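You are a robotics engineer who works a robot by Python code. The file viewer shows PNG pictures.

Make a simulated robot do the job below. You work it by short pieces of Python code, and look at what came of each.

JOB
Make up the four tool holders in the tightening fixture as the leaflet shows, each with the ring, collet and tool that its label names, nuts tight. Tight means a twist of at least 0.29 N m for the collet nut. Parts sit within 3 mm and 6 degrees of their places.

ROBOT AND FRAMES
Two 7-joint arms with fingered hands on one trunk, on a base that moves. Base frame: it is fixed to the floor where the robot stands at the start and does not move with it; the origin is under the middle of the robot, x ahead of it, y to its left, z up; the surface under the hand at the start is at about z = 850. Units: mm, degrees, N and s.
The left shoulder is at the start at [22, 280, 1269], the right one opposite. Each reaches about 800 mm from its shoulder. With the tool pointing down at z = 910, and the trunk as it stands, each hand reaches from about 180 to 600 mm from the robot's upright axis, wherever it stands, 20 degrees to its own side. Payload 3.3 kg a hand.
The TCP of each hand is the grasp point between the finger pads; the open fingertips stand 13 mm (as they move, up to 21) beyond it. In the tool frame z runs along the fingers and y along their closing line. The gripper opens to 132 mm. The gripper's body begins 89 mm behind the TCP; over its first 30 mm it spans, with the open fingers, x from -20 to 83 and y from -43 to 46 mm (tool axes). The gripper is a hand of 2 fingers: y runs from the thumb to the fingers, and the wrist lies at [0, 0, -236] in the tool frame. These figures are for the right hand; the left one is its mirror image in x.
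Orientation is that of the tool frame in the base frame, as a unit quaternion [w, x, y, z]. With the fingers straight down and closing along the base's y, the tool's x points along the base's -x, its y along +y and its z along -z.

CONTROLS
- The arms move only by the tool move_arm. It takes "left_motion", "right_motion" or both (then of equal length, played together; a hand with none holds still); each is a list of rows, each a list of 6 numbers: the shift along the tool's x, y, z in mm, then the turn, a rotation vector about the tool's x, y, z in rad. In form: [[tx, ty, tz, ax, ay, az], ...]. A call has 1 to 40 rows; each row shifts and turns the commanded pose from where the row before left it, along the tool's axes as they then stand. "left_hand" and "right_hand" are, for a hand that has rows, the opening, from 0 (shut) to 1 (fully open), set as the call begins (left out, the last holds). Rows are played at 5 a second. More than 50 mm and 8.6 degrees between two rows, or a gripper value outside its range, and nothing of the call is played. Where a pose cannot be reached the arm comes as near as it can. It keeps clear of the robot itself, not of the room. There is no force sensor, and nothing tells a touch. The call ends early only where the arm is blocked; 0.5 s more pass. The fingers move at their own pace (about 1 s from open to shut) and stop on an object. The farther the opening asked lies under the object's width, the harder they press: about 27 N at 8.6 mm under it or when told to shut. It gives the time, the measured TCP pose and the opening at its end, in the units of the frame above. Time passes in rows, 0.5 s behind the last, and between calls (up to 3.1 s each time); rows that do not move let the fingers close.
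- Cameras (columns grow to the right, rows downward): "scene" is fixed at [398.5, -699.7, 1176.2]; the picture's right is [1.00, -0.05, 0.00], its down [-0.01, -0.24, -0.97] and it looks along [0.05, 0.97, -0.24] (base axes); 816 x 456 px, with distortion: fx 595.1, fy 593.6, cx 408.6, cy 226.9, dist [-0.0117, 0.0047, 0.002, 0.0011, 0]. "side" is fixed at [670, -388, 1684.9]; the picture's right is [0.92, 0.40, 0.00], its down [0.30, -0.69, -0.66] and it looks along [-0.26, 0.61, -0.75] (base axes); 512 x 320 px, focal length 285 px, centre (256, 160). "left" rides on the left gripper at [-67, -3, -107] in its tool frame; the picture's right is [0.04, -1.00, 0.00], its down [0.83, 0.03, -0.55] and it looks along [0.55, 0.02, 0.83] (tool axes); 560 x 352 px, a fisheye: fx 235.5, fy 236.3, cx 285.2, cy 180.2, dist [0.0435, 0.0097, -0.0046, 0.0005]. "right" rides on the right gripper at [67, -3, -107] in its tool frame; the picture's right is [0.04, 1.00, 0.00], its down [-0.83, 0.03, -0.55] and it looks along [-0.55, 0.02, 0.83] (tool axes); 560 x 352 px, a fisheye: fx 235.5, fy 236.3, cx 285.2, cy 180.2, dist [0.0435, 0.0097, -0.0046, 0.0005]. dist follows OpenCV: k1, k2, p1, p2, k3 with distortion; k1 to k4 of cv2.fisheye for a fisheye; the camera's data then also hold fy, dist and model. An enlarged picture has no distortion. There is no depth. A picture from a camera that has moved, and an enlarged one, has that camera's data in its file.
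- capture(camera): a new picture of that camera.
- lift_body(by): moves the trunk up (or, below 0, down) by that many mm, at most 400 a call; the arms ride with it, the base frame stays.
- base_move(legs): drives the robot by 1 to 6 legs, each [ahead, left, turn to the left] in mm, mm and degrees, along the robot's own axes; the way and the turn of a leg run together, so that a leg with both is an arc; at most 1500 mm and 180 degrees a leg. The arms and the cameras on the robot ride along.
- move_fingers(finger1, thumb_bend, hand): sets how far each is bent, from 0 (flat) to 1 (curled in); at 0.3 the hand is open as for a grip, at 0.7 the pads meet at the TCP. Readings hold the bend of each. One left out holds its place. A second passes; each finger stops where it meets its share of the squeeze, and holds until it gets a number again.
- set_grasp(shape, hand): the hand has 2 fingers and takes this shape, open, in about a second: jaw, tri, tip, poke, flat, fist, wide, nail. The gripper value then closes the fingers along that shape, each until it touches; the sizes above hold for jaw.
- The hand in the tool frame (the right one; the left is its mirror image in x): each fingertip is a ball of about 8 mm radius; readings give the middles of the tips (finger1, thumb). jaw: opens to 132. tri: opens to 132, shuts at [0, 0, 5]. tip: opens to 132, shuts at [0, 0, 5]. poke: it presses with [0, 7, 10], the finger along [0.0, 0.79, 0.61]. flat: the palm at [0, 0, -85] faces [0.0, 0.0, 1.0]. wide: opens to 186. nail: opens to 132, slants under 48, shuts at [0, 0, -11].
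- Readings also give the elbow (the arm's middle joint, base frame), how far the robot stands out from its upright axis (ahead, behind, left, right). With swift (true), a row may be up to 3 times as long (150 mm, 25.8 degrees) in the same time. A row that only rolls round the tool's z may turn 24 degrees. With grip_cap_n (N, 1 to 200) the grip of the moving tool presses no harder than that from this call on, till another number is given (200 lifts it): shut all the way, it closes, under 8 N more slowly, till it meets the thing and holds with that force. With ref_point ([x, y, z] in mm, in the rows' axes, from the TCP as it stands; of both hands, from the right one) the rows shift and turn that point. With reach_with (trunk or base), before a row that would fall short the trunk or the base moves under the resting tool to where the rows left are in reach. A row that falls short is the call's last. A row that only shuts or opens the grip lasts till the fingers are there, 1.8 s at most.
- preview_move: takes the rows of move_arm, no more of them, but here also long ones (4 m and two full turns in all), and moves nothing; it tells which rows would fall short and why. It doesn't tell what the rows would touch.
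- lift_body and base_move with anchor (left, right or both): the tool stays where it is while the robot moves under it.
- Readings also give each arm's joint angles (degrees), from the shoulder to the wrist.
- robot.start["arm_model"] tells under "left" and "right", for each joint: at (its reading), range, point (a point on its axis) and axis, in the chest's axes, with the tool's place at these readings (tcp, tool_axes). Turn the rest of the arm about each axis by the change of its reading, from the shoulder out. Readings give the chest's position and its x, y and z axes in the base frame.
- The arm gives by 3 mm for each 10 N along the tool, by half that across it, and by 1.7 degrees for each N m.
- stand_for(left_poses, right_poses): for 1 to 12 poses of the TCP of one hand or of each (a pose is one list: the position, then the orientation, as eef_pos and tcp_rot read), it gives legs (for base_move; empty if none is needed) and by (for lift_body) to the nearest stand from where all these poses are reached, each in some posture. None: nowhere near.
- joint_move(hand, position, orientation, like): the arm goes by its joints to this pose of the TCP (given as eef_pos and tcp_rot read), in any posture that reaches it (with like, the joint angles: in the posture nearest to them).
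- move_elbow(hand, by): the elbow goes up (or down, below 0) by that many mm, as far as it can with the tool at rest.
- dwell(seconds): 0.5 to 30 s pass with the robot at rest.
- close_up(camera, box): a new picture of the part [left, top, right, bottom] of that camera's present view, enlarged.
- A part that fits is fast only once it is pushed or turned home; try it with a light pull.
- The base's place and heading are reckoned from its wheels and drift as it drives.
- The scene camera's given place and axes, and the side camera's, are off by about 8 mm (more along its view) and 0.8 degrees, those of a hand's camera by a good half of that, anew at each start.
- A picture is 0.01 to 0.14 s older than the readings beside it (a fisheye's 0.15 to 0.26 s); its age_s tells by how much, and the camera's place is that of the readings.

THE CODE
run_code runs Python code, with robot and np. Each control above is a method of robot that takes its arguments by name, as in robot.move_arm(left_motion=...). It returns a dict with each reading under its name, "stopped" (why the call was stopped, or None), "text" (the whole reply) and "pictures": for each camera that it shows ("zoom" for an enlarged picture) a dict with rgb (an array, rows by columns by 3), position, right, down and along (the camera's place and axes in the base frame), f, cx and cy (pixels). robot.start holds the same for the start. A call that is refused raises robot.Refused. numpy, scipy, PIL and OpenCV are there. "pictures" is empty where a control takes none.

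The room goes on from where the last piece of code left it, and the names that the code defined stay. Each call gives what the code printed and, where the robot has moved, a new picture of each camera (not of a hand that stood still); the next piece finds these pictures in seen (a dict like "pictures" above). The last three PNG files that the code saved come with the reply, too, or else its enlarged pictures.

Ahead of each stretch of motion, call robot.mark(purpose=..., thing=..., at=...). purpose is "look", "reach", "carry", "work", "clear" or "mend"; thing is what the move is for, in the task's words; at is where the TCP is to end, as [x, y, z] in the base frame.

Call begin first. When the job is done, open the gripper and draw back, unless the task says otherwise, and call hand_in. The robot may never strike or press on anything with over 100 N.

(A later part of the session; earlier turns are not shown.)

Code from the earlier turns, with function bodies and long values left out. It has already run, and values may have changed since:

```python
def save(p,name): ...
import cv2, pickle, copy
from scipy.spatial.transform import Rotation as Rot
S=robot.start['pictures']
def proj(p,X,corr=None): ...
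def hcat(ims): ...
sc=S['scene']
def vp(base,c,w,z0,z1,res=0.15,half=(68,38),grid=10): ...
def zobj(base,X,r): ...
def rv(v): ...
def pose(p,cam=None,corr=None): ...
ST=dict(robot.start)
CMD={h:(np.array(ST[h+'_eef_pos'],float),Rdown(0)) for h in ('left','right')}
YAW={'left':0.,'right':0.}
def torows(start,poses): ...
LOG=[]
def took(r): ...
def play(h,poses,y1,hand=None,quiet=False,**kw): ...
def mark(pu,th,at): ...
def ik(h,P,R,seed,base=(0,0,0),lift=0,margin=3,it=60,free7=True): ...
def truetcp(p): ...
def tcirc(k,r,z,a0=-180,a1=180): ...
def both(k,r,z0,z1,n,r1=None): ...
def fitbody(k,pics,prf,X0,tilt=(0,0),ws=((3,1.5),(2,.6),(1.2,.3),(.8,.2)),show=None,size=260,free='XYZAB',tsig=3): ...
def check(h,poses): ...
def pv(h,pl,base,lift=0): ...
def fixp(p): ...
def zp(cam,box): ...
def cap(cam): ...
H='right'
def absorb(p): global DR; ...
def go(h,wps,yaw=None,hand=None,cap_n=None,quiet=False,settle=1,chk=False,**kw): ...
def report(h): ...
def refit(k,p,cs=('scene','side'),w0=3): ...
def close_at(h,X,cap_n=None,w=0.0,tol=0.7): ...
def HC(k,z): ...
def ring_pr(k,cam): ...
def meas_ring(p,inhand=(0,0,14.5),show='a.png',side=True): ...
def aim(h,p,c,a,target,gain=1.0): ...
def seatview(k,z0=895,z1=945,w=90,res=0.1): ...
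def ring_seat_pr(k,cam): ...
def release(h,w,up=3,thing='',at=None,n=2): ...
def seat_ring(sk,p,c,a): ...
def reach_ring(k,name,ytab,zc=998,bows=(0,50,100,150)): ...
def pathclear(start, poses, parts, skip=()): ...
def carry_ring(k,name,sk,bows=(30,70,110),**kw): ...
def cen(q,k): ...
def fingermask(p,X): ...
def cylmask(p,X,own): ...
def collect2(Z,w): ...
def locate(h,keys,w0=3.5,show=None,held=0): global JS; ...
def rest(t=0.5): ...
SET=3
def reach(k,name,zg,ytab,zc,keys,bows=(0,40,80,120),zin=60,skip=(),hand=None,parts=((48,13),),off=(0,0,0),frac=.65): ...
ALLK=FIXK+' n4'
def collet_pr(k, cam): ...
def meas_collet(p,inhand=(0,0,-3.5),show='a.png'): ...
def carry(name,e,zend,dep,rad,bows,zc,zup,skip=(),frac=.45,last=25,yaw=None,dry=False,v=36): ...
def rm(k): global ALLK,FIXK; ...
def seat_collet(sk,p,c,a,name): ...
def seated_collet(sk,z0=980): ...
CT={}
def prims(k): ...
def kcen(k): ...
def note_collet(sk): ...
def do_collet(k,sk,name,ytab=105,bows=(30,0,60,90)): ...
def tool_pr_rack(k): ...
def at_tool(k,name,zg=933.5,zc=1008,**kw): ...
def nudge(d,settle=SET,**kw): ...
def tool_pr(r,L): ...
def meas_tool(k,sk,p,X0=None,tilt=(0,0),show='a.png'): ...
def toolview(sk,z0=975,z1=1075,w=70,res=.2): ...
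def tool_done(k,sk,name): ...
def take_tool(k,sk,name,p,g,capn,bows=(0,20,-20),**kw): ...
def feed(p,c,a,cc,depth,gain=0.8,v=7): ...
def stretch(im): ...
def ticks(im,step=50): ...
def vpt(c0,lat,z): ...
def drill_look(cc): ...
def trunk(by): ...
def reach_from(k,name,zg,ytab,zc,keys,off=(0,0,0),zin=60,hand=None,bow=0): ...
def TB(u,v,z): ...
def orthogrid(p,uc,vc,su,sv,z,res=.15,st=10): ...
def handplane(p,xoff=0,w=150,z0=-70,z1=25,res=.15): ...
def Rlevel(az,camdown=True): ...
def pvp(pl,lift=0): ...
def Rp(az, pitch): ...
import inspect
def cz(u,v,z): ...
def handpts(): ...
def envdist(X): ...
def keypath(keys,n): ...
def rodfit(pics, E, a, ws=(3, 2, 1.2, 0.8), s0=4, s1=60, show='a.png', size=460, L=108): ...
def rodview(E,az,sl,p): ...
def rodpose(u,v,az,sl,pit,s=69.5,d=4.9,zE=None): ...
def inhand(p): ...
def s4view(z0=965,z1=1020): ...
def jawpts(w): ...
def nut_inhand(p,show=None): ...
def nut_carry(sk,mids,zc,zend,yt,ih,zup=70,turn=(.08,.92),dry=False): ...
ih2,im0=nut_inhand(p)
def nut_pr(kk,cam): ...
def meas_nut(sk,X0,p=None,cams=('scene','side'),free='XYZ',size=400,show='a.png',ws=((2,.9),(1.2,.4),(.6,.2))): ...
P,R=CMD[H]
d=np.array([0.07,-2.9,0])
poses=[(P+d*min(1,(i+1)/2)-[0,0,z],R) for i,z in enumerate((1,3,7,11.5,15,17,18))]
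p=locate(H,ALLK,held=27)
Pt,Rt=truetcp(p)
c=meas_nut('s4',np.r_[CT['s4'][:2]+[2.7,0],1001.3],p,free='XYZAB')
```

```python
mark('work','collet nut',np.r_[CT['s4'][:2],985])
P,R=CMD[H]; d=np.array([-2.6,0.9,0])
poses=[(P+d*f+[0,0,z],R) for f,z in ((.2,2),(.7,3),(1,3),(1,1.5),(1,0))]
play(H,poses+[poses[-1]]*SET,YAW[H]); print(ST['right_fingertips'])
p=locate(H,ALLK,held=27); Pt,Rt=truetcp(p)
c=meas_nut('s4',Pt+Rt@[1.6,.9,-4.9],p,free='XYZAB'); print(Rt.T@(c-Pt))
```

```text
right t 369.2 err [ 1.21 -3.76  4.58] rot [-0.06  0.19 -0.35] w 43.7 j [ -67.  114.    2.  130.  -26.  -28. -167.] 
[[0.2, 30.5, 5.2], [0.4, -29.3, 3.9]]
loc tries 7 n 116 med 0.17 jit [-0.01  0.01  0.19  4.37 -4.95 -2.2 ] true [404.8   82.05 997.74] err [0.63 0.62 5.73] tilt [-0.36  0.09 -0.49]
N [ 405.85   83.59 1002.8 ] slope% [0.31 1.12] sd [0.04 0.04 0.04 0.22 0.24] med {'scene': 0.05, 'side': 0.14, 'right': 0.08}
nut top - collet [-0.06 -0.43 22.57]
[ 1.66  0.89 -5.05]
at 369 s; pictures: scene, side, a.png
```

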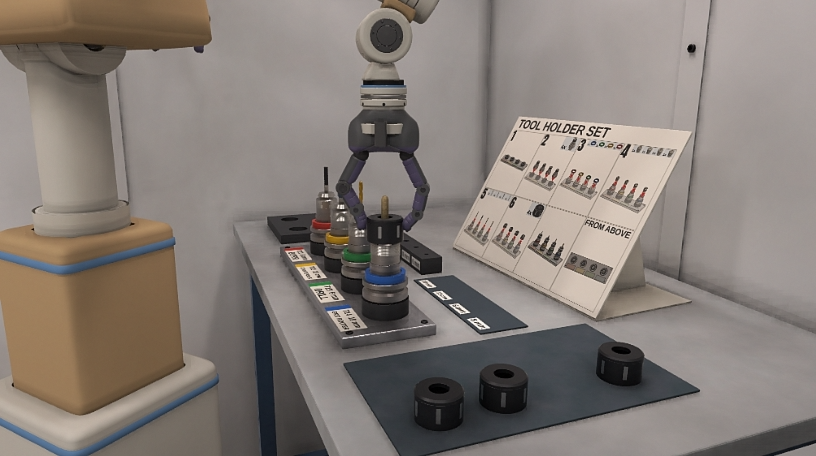

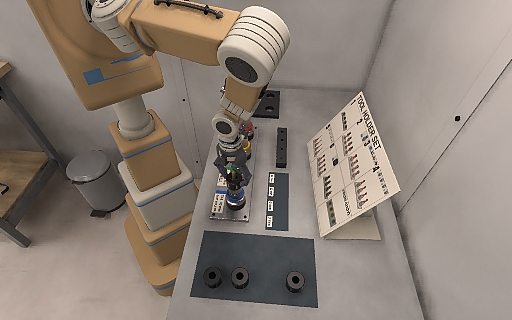

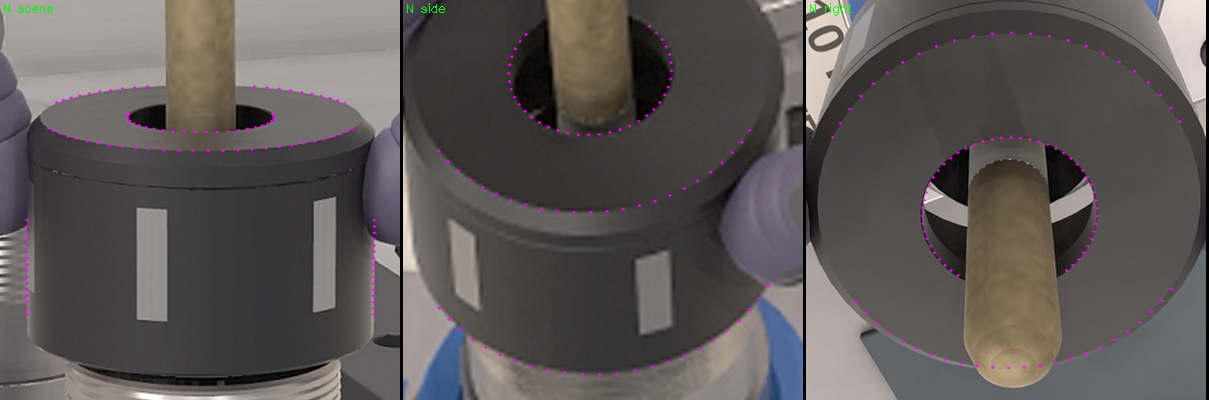

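```python
def nutview(sk,z0=940,z1=1015): return vp(sc,CT[sk][:2],70,z0,z1,.13,(64,36),5)
v0_=nutview('s4')
def turnposes(ang,dz,cen_,step=22,ease=True):
    # roll about the vertical through cen_ (commanded frame); ang<0 is clockwise from above
    P,R=CMD[H]; A=abs(ang); steps=[]
    n=int(np.ceil(A/step))+(1 if ease else 0); w=np.ones(n)
    if ease and n>2: w[0]=.55; w[-1]=.55
    fr=np.cumsum(w)/w.sum(); out=[]
    for f in fr:
        Rz=rv([0,0,ang*f]); X=np.r_[cen_[:2],P[2]]; out.append((X+Rz@(P-X)+[0,0,dz*f],Rz@R))
    return out
P,R=CMD[H]; cn=P+R@np.array([1.65,.9,0])
poses=turnposes(-180,0,cn,step=18); print(check(H,poses))
rows=np.array(torows(CMD[H],poses)); print(rows.round(3))
```

```text
right hand would fall short: row 1, 2, 3, 4, 5, 6, 7, 8, 9, 10, 11 (row 1: joint 1 at its end (1 is at the shoulder); short by 2.0 mm and 10.0 degrees; another posture of the arm reaches the last pose; with reach_with the robot looks for a place from which the rows are in reach)
False
[[ 0.18 -0.27 -0.   -0.   -0.    0.17]
 [ 0.35 -0.46 -0.   -0.   -0.    0.31]
 [ 0.35 -0.46 -0.   -0.   -0.    0.31]
 [ 0.35 -0.46 -0.   -0.   -0.    0.31]
 [ 0.35 -0.46 -0.   -0.   -0.    0.31]
 [ 0.35 -0.46 -0.   -0.   -0.    0.31]
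 [ 0.35 -0.46 -0.   -0.   -0.    0.31]
 [ 0.35 -0.46 -0.   -0.   -0.    0.31]
 [ 0.35 -0.46 -0.   -0.   -0.    0.31]
 [ 0.35 -0.46 -0.   -0.   -0.    0.31]
 [ 0.18 -0.27 -0.   -0.   -0.    0.17]]
at 369 s; pictures: scene, side, 1951_zoom.png
```

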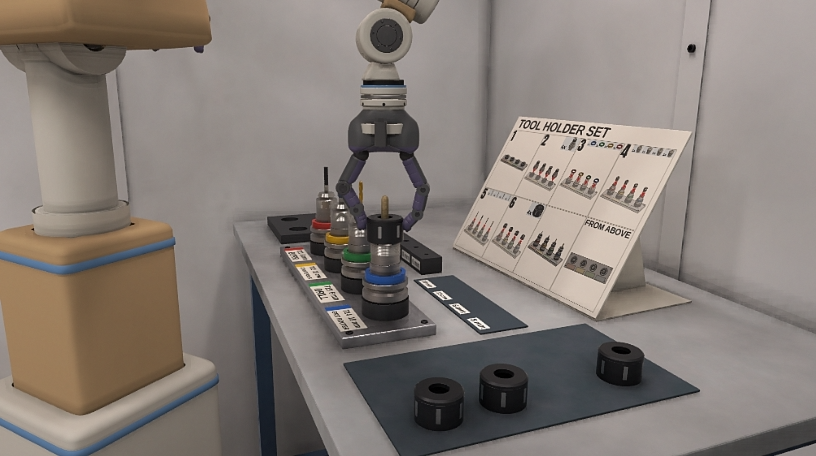

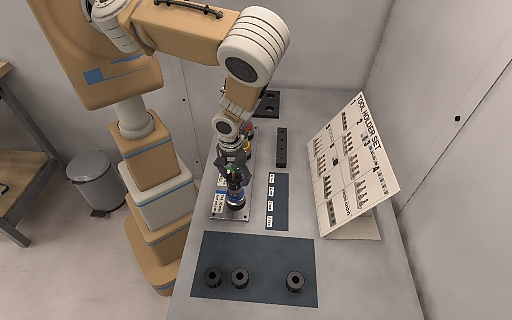

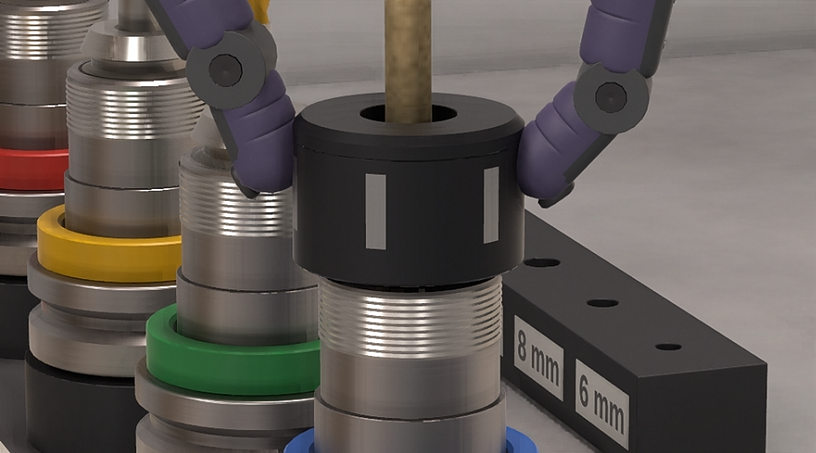

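```python
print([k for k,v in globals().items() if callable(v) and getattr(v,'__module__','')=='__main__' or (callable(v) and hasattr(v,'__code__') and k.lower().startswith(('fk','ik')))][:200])
AM=robot.start['arm_model']['right']
def fk(q):
    T=np.eye(4); pts=[]
    for i in range(7):
        a=np.array(AM['axis'][i]); a=a/np.linalg.norm(a); pt=np.array(AM['point'][i]); Rr=rv(a*(q[i]-AM['at'][i])); Ti=np.eye(4); Ti[:3,:3]=Rr; Ti[:3,3]=pt-Rr@pt
        pts.append(T[:3,:3]@pt+T[:3,3]); T=T@Ti
    C=np.array(ST['chest axes']).T; c0=np.array(ST['chest position'])
    return c0+C@(T[:3,:3]@AM['tcp']+T[:3,3]), C@T[:3,:3]@np.array(AM['tool_axes']).T, [c0+C@x for x in pts]
q=np.array(ST['right_joint angles']); P_,R_,pts=fk(q); print(P_,ST['right_eef_pos'],np.round(pts),ST['right_elbow'])
from scipy.optimize import least_squares
LIM=np.array(AM['range'])
def selfmotion(q0,P,R,sgn,n=60,h=5):
    out=[]; q=q0.copy(); prev=None
    def res(x): a,b,_=fk(x); return np.r_[a-P,Rot.from_matrix(b@R.T).as_rotvec(degrees=True)*5]
    for i in range(n):
        for it in range(4):
            J=np.array([(res(q+np.eye(7)[k]*.01)-res(q))/.01 for k in range(7)]).T; q=q-np.linalg.pinv(J)@res(q)
        nv=np.linalg.svd(J)[2][-1]
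        if prev is None: nv=nv*np.sign(fk(q+nv)[2][3][2]-fk(q)[2][3][2])*sgn
        elif nv@prev<0: nv=-nv
        out.append((q.copy(),fk(q)[2][3])); prev=nv; q=q+nv*h
    return out
for qq,el in selfmotion(q,P_,R_,-1,64,8)[::2]: print(qq.round(0),el.round(0),'' if ((qq>=LIM[:,0]-1.5)&(qq<=LIM[:,1])).all() else 'X')
```

```text
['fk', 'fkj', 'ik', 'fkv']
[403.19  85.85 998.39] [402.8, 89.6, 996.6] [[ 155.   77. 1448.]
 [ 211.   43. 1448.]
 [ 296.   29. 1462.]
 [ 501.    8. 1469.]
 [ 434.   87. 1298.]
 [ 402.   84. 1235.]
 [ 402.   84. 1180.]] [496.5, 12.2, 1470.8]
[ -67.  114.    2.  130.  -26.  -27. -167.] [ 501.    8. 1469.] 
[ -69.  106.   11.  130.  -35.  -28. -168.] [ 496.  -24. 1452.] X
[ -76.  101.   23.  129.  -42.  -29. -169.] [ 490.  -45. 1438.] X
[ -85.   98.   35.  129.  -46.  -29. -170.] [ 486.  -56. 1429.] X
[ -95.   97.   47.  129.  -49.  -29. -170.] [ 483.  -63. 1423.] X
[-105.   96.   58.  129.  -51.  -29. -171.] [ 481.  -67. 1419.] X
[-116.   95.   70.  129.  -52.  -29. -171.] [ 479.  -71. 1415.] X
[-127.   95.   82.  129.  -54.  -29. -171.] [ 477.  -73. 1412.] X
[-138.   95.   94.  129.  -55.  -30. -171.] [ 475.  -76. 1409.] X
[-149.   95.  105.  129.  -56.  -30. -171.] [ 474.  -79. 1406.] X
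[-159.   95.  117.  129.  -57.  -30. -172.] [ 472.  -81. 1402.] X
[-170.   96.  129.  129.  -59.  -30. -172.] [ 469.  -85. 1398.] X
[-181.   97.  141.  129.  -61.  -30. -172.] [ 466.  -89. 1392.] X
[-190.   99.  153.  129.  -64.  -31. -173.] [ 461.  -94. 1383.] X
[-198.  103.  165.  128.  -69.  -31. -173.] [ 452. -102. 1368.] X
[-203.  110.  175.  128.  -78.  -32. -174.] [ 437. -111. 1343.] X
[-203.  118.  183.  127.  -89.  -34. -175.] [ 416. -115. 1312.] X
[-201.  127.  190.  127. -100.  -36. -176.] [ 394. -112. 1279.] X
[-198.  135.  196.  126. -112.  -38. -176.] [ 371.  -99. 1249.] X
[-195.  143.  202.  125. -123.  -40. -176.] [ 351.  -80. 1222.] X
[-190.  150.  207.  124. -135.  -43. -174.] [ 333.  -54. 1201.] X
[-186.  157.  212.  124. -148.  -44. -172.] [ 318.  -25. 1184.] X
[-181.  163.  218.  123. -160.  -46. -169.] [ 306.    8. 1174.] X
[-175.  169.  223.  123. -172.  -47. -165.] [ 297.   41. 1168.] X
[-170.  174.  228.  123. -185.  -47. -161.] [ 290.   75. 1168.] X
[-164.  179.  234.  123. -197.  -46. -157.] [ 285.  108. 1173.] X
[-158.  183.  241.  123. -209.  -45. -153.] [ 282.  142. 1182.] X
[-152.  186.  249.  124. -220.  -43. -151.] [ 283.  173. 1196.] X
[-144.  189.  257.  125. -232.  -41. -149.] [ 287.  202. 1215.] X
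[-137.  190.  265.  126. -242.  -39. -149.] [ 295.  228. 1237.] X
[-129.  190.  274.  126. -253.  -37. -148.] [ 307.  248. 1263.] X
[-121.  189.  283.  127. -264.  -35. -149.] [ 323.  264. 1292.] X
at 369 s; pictures: none, as the robot has not moved
```

```python
for dz in (0,-20):
    print('dz',dz)
    for qq,el in selfmotion(q,P_+[0,0,dz],R_,1,22,6)[::2]: print(qq.round(0),el.round(0),'' if ((qq>=LIM[:,0]-1.5)&(qq<=LIM[:,1])).all() else 'X')
P,R=CMD[H]
for nm,pl in (('down20',[(P-[0,0,z],R) for z in (5,10,15,20)]),('up',[(P+[0,0,z],R) for z in (5,10,15,20)])):
    print(nm,robot.preview_move(right_motion=torows(CMD[H],pl))['text'][:400])
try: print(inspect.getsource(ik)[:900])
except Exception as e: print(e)
```

```text
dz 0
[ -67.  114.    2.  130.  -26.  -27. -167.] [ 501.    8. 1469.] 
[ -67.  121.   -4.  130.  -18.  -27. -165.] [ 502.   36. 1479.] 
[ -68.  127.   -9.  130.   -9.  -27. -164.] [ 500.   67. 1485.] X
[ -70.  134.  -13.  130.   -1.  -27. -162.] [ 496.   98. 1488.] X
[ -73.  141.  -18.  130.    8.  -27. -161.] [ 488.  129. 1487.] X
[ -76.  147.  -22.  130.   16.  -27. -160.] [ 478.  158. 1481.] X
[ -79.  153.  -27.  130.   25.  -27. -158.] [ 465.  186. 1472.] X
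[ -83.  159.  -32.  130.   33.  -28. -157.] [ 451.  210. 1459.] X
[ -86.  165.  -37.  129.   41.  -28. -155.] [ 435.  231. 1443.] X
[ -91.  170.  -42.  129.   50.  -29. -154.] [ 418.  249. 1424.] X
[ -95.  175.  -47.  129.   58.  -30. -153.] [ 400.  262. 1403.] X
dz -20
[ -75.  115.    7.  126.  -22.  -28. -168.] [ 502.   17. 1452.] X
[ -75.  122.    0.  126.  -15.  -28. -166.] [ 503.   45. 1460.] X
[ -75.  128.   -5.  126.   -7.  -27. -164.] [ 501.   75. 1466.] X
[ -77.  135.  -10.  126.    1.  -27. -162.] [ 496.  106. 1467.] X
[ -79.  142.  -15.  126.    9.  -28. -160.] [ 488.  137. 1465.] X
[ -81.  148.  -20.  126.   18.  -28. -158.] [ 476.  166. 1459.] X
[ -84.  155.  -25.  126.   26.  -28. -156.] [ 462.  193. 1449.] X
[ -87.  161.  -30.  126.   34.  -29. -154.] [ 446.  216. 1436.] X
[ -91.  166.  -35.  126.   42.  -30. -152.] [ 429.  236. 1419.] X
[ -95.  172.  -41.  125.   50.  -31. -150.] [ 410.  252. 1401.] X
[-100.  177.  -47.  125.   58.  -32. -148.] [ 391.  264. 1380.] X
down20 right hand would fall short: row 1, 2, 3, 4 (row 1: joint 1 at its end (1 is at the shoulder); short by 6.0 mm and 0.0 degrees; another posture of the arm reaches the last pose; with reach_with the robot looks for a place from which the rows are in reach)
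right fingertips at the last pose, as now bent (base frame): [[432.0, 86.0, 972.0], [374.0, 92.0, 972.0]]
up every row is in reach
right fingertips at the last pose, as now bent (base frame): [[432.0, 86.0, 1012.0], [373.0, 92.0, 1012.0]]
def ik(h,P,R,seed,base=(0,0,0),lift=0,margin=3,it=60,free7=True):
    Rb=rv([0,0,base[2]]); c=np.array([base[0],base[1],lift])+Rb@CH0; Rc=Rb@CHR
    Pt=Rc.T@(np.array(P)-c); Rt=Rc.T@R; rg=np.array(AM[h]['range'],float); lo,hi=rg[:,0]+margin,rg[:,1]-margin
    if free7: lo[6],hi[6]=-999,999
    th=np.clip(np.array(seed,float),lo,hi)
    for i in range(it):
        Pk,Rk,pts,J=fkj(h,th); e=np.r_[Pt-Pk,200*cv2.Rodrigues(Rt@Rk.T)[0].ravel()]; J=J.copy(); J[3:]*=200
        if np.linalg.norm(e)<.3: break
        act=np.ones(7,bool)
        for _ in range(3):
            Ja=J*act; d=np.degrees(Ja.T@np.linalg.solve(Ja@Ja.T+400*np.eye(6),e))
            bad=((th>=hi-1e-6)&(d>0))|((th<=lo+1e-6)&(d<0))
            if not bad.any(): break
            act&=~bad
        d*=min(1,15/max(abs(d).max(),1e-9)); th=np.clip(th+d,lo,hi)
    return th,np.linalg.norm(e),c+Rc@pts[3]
at 369 s; pictures: scene, side
```

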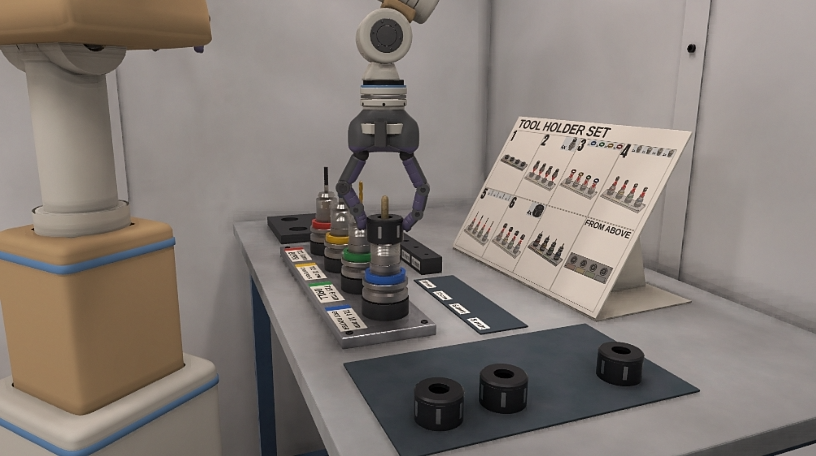

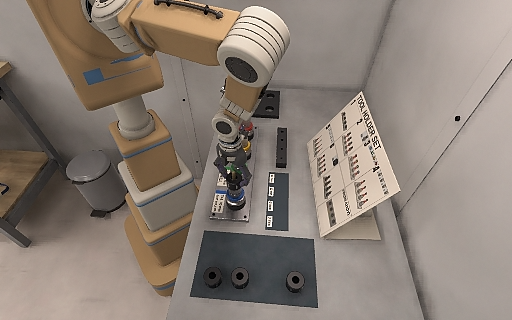

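```python
AMR=AM; AM=robot.start['arm_model']; fkr=fk
_src=inspect.getsource(fk).replace("AM[","AMR[").replace("def fk(","def fkr("); exec(_src); fk=fkr
P,R=CMD[H]
play(H,[(P+[0,0,4],R),(P+[0,0,7.5],R)],YAW[H])
r=robot.lift_body(by=-42,anchor='right'); took(r); print(r['stopped'],ST['trunk travel left (down, up)'])
CMD['left']=(CMD['left'][0]+[0,0,-42],CMD['left'][1]); report(H)
p=locate(H,ALLK,held=27); Pt,Rt=truetcp(p)
c=meas_nut('s4',Pt+Rt@[1.6,.9,-4.9],p,free='XYZAB'); print(Rt.T@(c-Pt))
```

```text
right t 369.9 err [-0.6  -4.74  4.38] rot [-0.06  0.19 -0.35] w 43.4 j [ -64.  114.    1.  131.  -27.  -27. -166.] 
None [-687.0, 74.0]
right t 371.3 err [ 1.11 -3.66  3.98] rot [-0.06  0.19 -0.35] w 43.4 j [ -46.  117.  -11.  138.  -30.  -24. -162.] 
loc tries 2 n 166 med 0.05 jit [-0.08  0.22  0.1   3.37 -3.58 -3.1 ] true [ 404.35   83.41 1004.42] err [0.18 1.97 4.91] tilt [-0.33  0.04 -0.24]
N [ 405.29   84.71 1009.03] slope% [0.2  1.25] sd [0.04 0.04 0.04 0.23 0.24] med {'scene': 0.04, 'side': 0.14, 'right': 0.04}
nut top - collet [-0.62  0.69 28.8 ]
[ 1.41  0.82 -4.6 ]
at 371 s; pictures: scene, right, left, side, a.png
```

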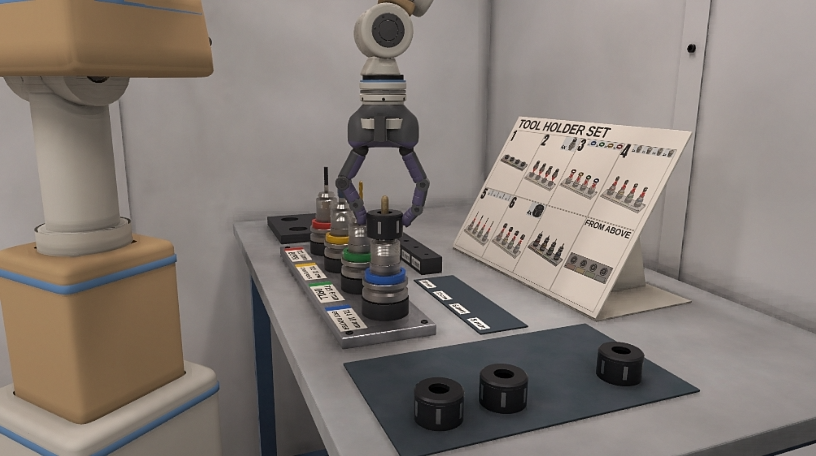

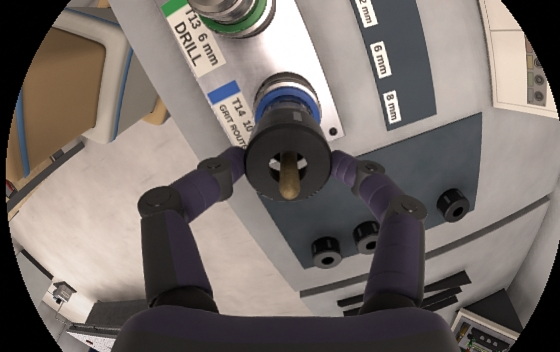

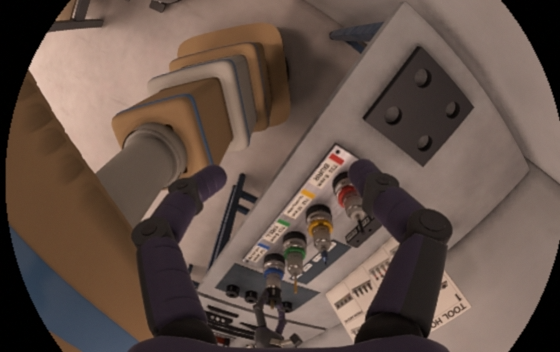

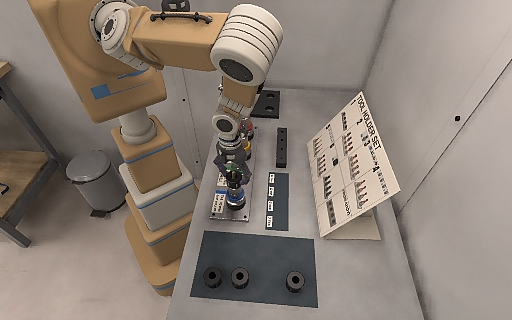

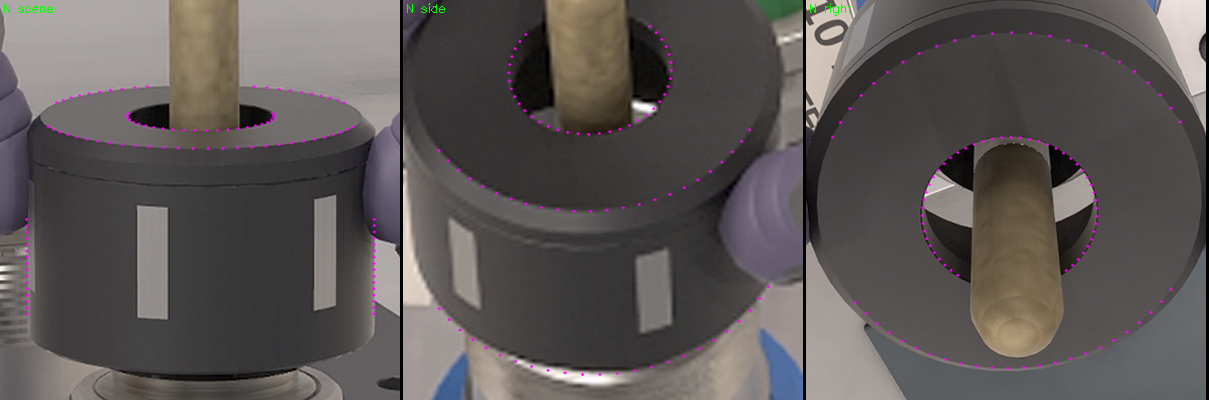

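```python
P,R=CMD[H]; d=np.array([0.6,-0.7,0])
poses=[(P+d*min(1,(i+1)/2)-[0,0,z],R) for i,z in enumerate((1.5,4.5,7.5,9.7,11))]
assert check(H,poses)
play(H,poses+[poses[-1]]*SET,YAW[H]); print(ST['right_fingertips'])
p=locate(H,ALLK,held=27); Pt,Rt=truetcp(p)
c=meas_nut('s4',Pt+Rt@[1.5,.85,-4.8],p,free='XYZAB'); print(Rt.T@(c-Pt))
```

```text
right t 373.0 err [ 1.51 -2.97  3.78] rot [-0.06  0.19 -0.35] w 43.4 j [ -51.  116.   -8.  136.  -30.  -25. -164.] 
[[0.2, 30.5, 5.2], [0.4, -29.3, 3.9]]
loc tries 1 n 148 med 0.08 jit [-0.03  0.11  0.06  1.74 -5.53 -1.48] true [405.23  82.29 993.02] err [0.46 1.56 4.5 ] tilt [-0.36  0.05 -0.35]
N [406.15  83.81 998.  ] slope% [0.22 1.22] sd [0.04 0.05 0.04 0.22 0.26] med {'scene': 0.05, 'side': 0.15, 'right': 0.07}
nut top - collet [ 0.25 -0.21 17.77]
[ 1.62  0.78 -4.97]
at 373 s; pictures: scene, right, side, a.png
```

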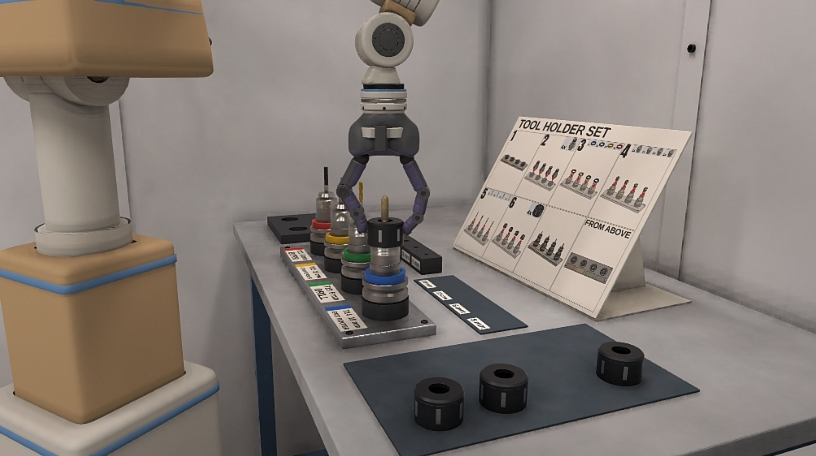

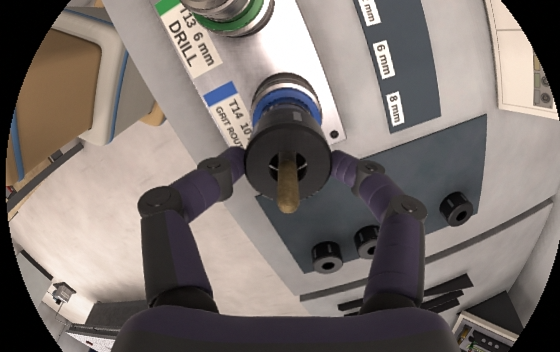

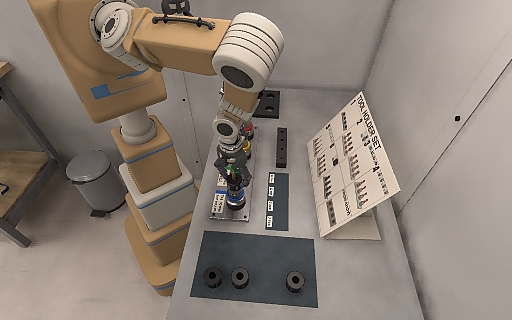

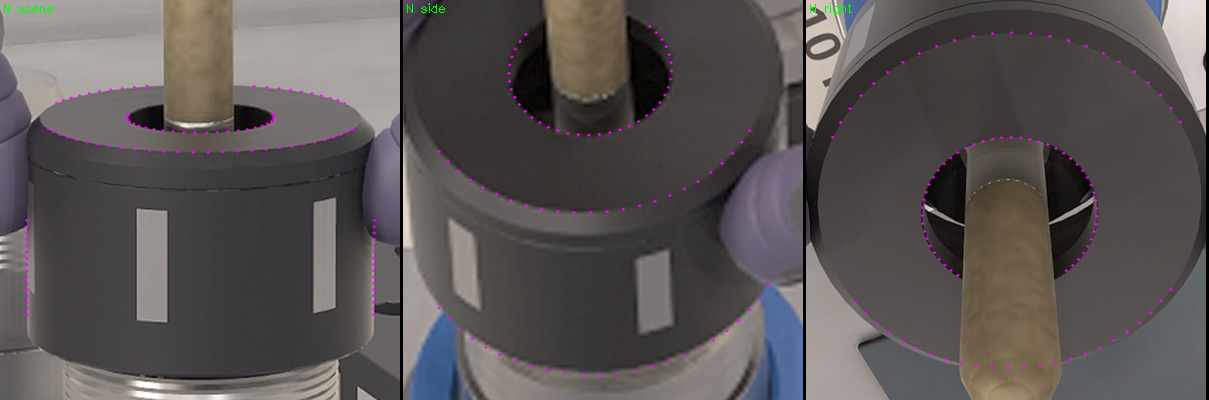

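```python
P,R=CMD[H]; d=np.array([-0.2,0.2,0])
poses=[(P+d-[0,0,z],R) for i,z in enumerate((1.5,4,6.3,8,9))]
assert check(H,poses)
play(H,poses+[poses[-1]]*SET,YAW[H]); print(ST['right_fingertips'])
p=locate(H,ALLK,held=27); Pt,Rt=truetcp(p)
c=meas_nut('s4',Pt+Rt@[1.5,.85,-4.8],p,free='XYZAB'); print(Rt.T@(c-Pt))
```

```text
right t 374.7 err [ 0.91 -3.96  4.38] rot [-0.06  0.19 -0.35] w 43.4 j [ -54.  115.   -6.  135.  -29.  -26. -164.] 
[[0.2, 30.5, 5.2], [0.4, -29.3, 3.9]]
loc tries 2 n 162 med 0.05 jit [-0.08  0.18  0.08  3.42 -4.35 -2.84] true [404.88  82.63 984.75] err [0.31 1.7  5.24] tilt [-0.31  0.   -0.26]
N [405.99  83.99 989.71] slope% [ 0.03 -0.08] sd [0.04 0.05 0.04 0.22 0.25] med {'scene': 0.04, 'side': 0.15, 'right': 0.1}
nut top - collet [ 0.09 -0.03  9.48]
[ 1.49  0.99 -4.95]
at 375 s; pictures: scene, right, side, a.png
```

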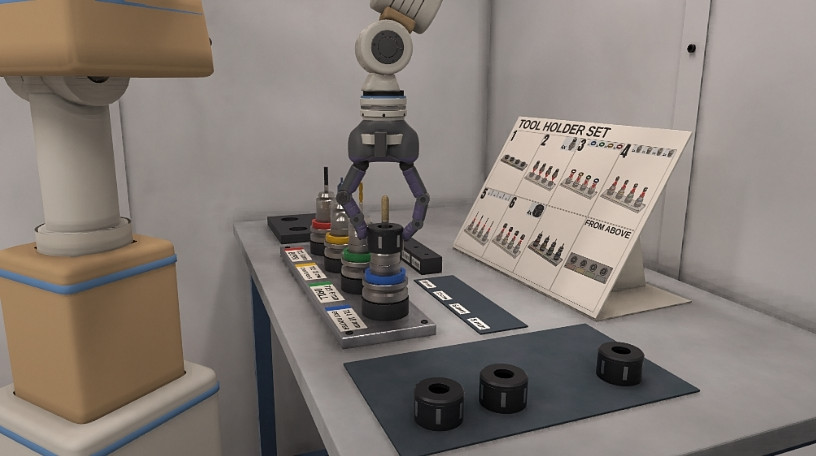

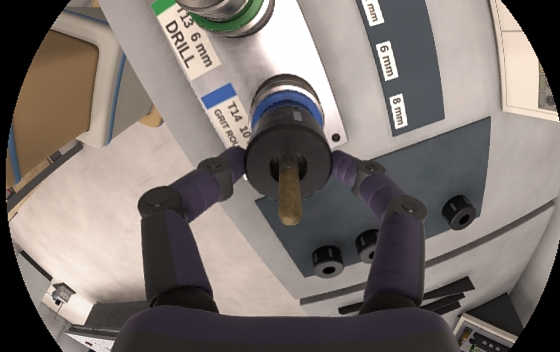

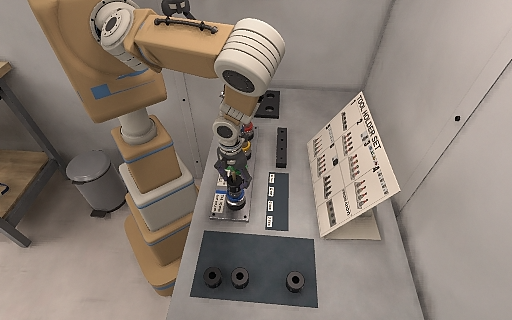

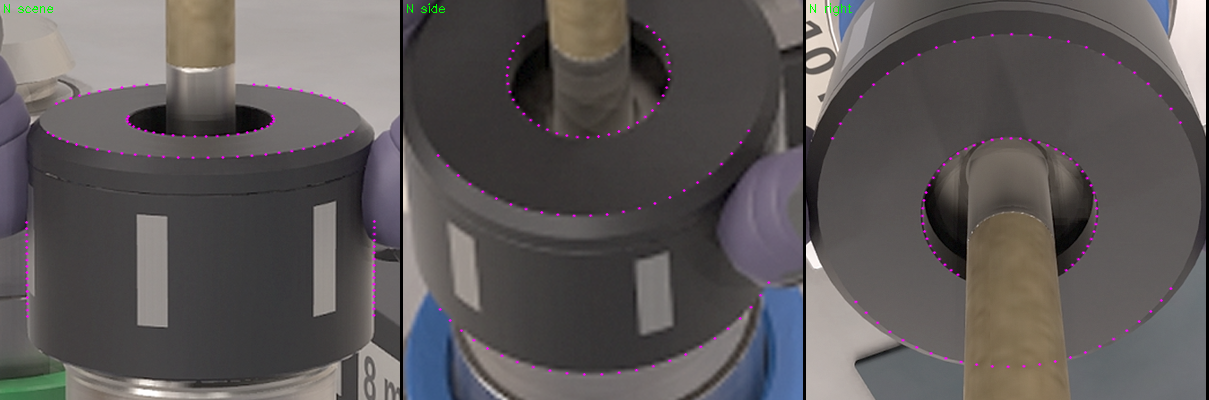

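```python
def rollposes(ang,dz,off=(0,0),step=23,start=None,dz0=0):
    # ang>0: clockwise from above; about the tool's z through the point off
    P,R=start or CMD[H]; n=int(np.ceil(abs(ang)/step+.9)); w=np.ones(n)
    if n>2: w[0]=.55; w[-1]=.55
    fr=np.cumsum(w)/w.sum(); o=np.r_[off,0.]; out=[]
    for i,f in enumerate(fr):
        R2=R@rv([0,0,ang*f]); out.append((P+R@o-R2@o+R[:,2]*(dz*f+dz0*min(1,(i+1)/2)),R2))
    return out
def nutang(sk,ztop):
    # angle of the six marks (mod 60, counter-clockwise from +x) from the scene camera
    q=zobj(S['scene'],np.r_[CT[sk][:2],ztop-16],34); o,_=pose(q); b0=np.degrees(np.arctan2(o[1]-CT[sk][1],o[0]-CT[sk][0]))
    bs=b0+np.arange(-62,62,.25); zz=np.arange(ztop-26,ztop-17,.5)
    X=np.stack([CT[sk][0]+25.1*np.cos(np.radians(bs))[None]+0*zz[:,None],CT[sk][1]+25.1*np.sin(np.radians(bs))[None]+0*zz[:,None],zz[:,None]+0*bs[None]],-1)
    uv=proj(q,X.reshape(-1,3)).reshape(*X.shape[:2],2).astype(np.float32); im=cv2.remap(q['rgb'],uv[...,0],uv[...,1],cv2.INTER_LINEAR).astype(float)
    g=np.median(im.min(2),0); k=np.r_[-np.ones(21),np.ones(42),-np.ones(21)]; s=np.convolve(g,k,'same'); s[:44]=0; s[-44:]=0
    return round(float(bs[np.argmax(s)]%60),1)
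def nutz(sk,z0):
    q=zobj(S['scene'],np.r_[CT[sk][:2],z0-14],38)
    import io,contextlib
    with contextlib.redirect_stdout(io.StringIO()):
        c,a,ims=fitbody('N',[q],lambda kk,cam:[(tcirc(kk,23,0,-50,50),14),(tcirc(kk,10.5,0,-100,100),14),(tcirc(kk,25,-2,-40,40),10)],np.r_[CT[sk][:2],z0],ws=((1,.5),(.6,.2),(.4,.15)),free='Z',size=330)
    return round(float(c[2]),2),ims[0]
print(nutang('s4',989.7),nutz('s4',989.7)[0])
poses=rollposes(325,1.35,(1.5,.9),dz0=.8); print(check(H,poses)); rows=np.array(torows(CMD[H],poses)); print(rows[:3].round(3),len(rows))
mark('work','collet nut',np.r_[CT['s4'][:2],983])
play(H,poses+[poses[-1]]*2,YAW[H]-325); print(ST['right_fingertips'])
z_,im=nutz('s4',988.5); print(nutang('s4',z_),z_); save(hcat([im,nutview('s4')]),'a.png')
```

```text
14.3 989.69
True
[[ 0.22 -0.29  0.45 -0.   -0.    0.21]
 [ 0.43 -0.49  0.49  0.    0.    0.38]
 [ 0.43 -0.49  0.09 -0.   -0.    0.38]] 16
right t 378.4 err [ 0.7  -3.63  6.03] rot [-0.21  0.18 -0.37] w 43.4 j [-54. 104.   3. 134. -42. -26. 160.] 
[[0.2, 30.5, 5.2], [0.4, -29.3, 3.9]]
49.8 988.28
at 378 s; pictures: scene, right, side, a.png
```

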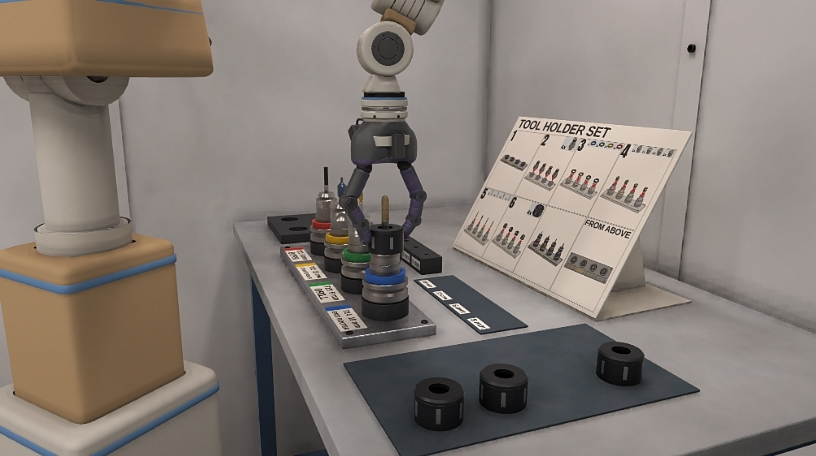

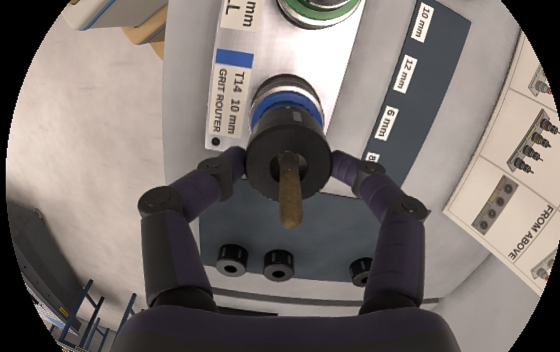

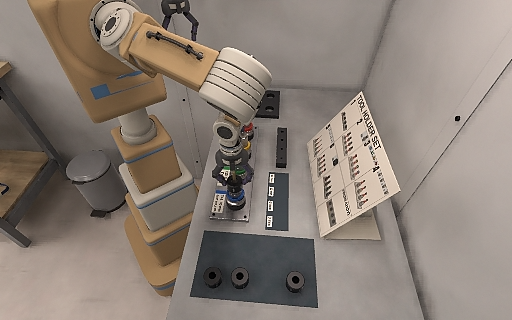

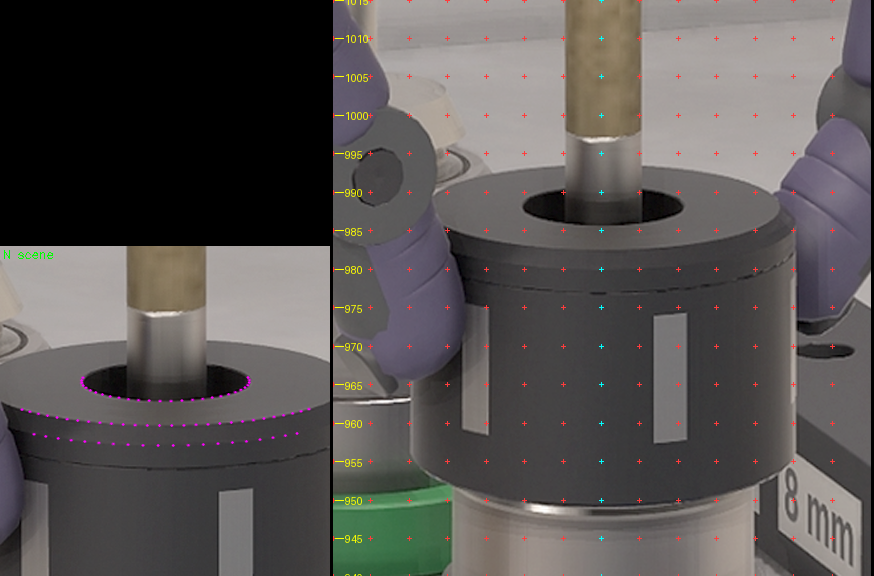

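```python
WO=61/132
def windback(ang,shift=(0,0,0),off=(0,0)):
    P,R=CMD[H]; ps=rollposes(-ang,0,off); n=len(ps); ps=[(P,R)]+[(a+np.array(shift)*(i+1)/n,b) for i,(a,b) in enumerate(ps)]
    assert check(H,ps); play(H,ps,YAW[H]+ang,hand=WO)
def stroke(ang,off=(0,0),pitch=1.5,settle=2,step=23,**kw):
    P,R=CMD[H]; ps=[(P,R)]+rollposes(ang,pitch*ang/360,off,step=step); ps+=[ps[-1]]*settle
    assert check(H,ps); play(H,ps,YAW[H]-ang,hand=0.0,**kw)
P,R=CMD[H]
windback(327,R@np.array([1.5,.9,0])+[0,0,1.2])
p=locate(H,ALLK,held=27); Pt,Rt=truetcp(p); print('nut in hand',Rt.T@(np.r_[CT['s4'][:2],988.28]-Pt),ST['right_fingertips'],nutang('s4',988.3),nutz('s4',988.3)[0])
save(nutview('s4'),'a.png')
```

```text
right t 382.9 err [ 1.05 -3.08  6.31] rot [-0.47 -0.04  0.09] w 61.6 j [ -54.  115.   -5.  135.  -30.  -26. -165.] 
loc tries 1 n 122 med 0.1 jit [ 0.12 -0.01  0.71  1.97 -4.3  -1.51] true [404.59  82.49 983.39] err [-1.06  0.15  4.8 ] tilt [-0.43 -0.45 -0.48]
nut in hand [ 1.64  1.26 -4.87] [[-0.7, 38.7, 4.7], [0.0, -40.1, 3.4]] 49.8 988.33
at 383 s; pictures: scene, right, side, a.png
```

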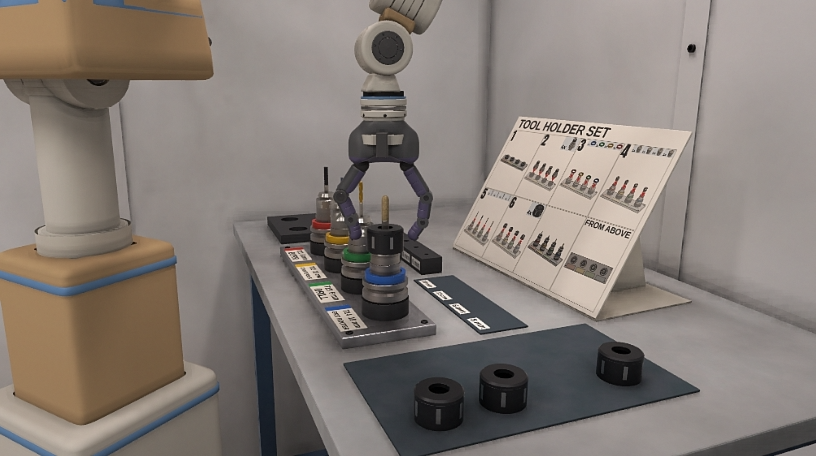

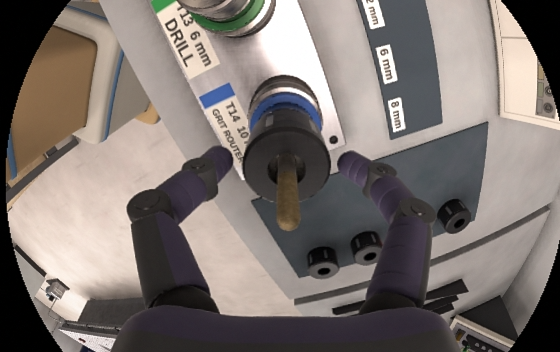

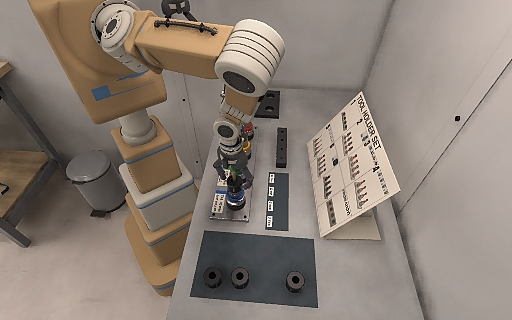

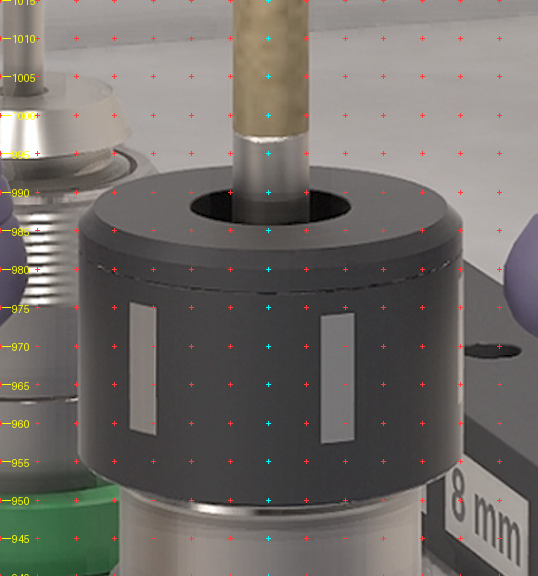

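```python
stroke(330,(1.6,1.1)); print(ST['right_fingertips'])
z_,im=nutz('s4',987.0); print(nutang('s4',z_),z_,'expected',(49.8-330)%60); save(hcat([im,nutview('s4')]),'a.png')
```

```text
right t 387.9 err [ 1.01 -3.79  5.19] rot [-0.25 -0.08 -0.2 ] w 43.9 j [-56. 105.   5. 133. -42. -26. 163.] 
[[0.1, 30.4, 4.4], [-0.7, -28.8, 4.3]]
20.5 987.0 expected 19.80000000000001
at 388 s; pictures: scene, right, side, a.png
```

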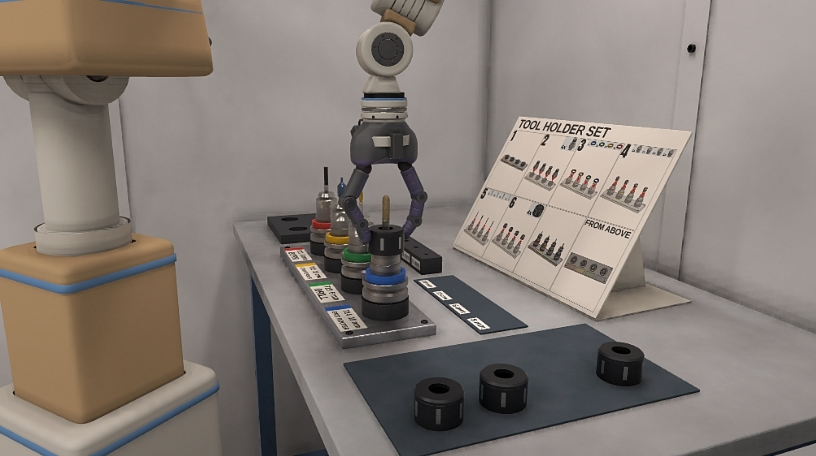

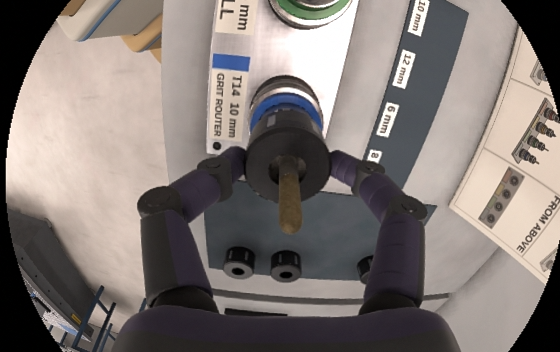

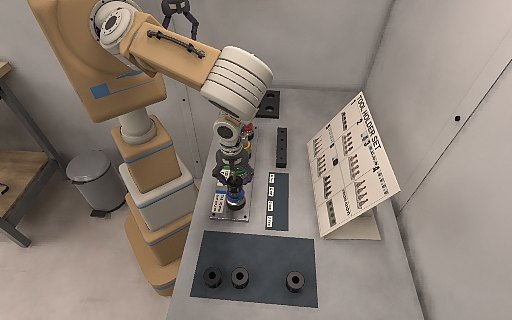

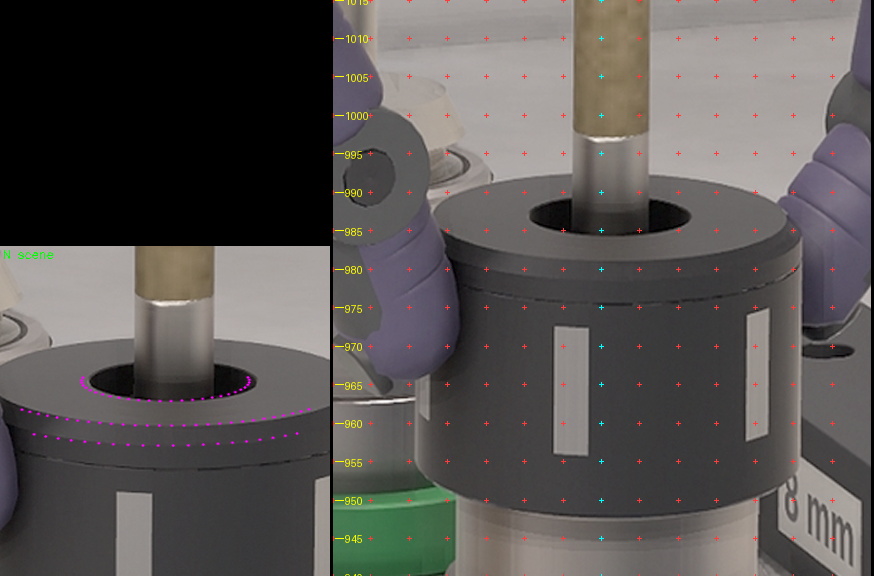

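```python
windback(330,(0,0,0),off=(1.6,1.1))
p=locate(H,ALLK,held=27); Pt,Rt=truetcp(p); oh=Rt.T@(np.r_[CT['s4'][:2],987]-Pt); a0=nutang('s4',987); print('nut in hand',oh,ST['right_fingertips'],a0,nutz('s4',987)[0]); va=nutview('s4')
stroke(330,oh[:2]*.7); print(ST['right_fingertips'])
z_,im=nutz('s4',985.8); print(nutang('s4',z_),z_,'expected',(a0-330)%60); save(hcat([va,nutview('s4')]),'a.png')
```

```text
right t 392.5 err [ 0.74 -2.49  4.49] rot [-0.46  0.13 -0.16] w 61.1 j [ -55.  116.   -5.  134.  -29.  -26. -165.] 
loc tries 2 n 177 med 0.05 jit [-0.09  0.19  0.03  3.05 -5.02 -2.66] true [405.06  84.25 981.37] err [-0.59  1.89  4.16] tilt [-0.6  -0.06 -0.14]
nut in hand [-0.17  0.91 -5.62] [[0.3, 38.0, 4.6], [-0.2, -39.0, 4.0]] 19.0 987.05
right t 396.8 err [ 1.42 -3.27  3.77] rot [-0.5  -0.06  0.06] w 44.0 j [-56. 105.   5. 134. -42. -27. 163.] 
[[0.1, 29.2, 4.4], [0.3, -28.8, 4.1]]
53.8 985.69 expected 49.0
at 397 s; pictures: scene, side, a.png
```

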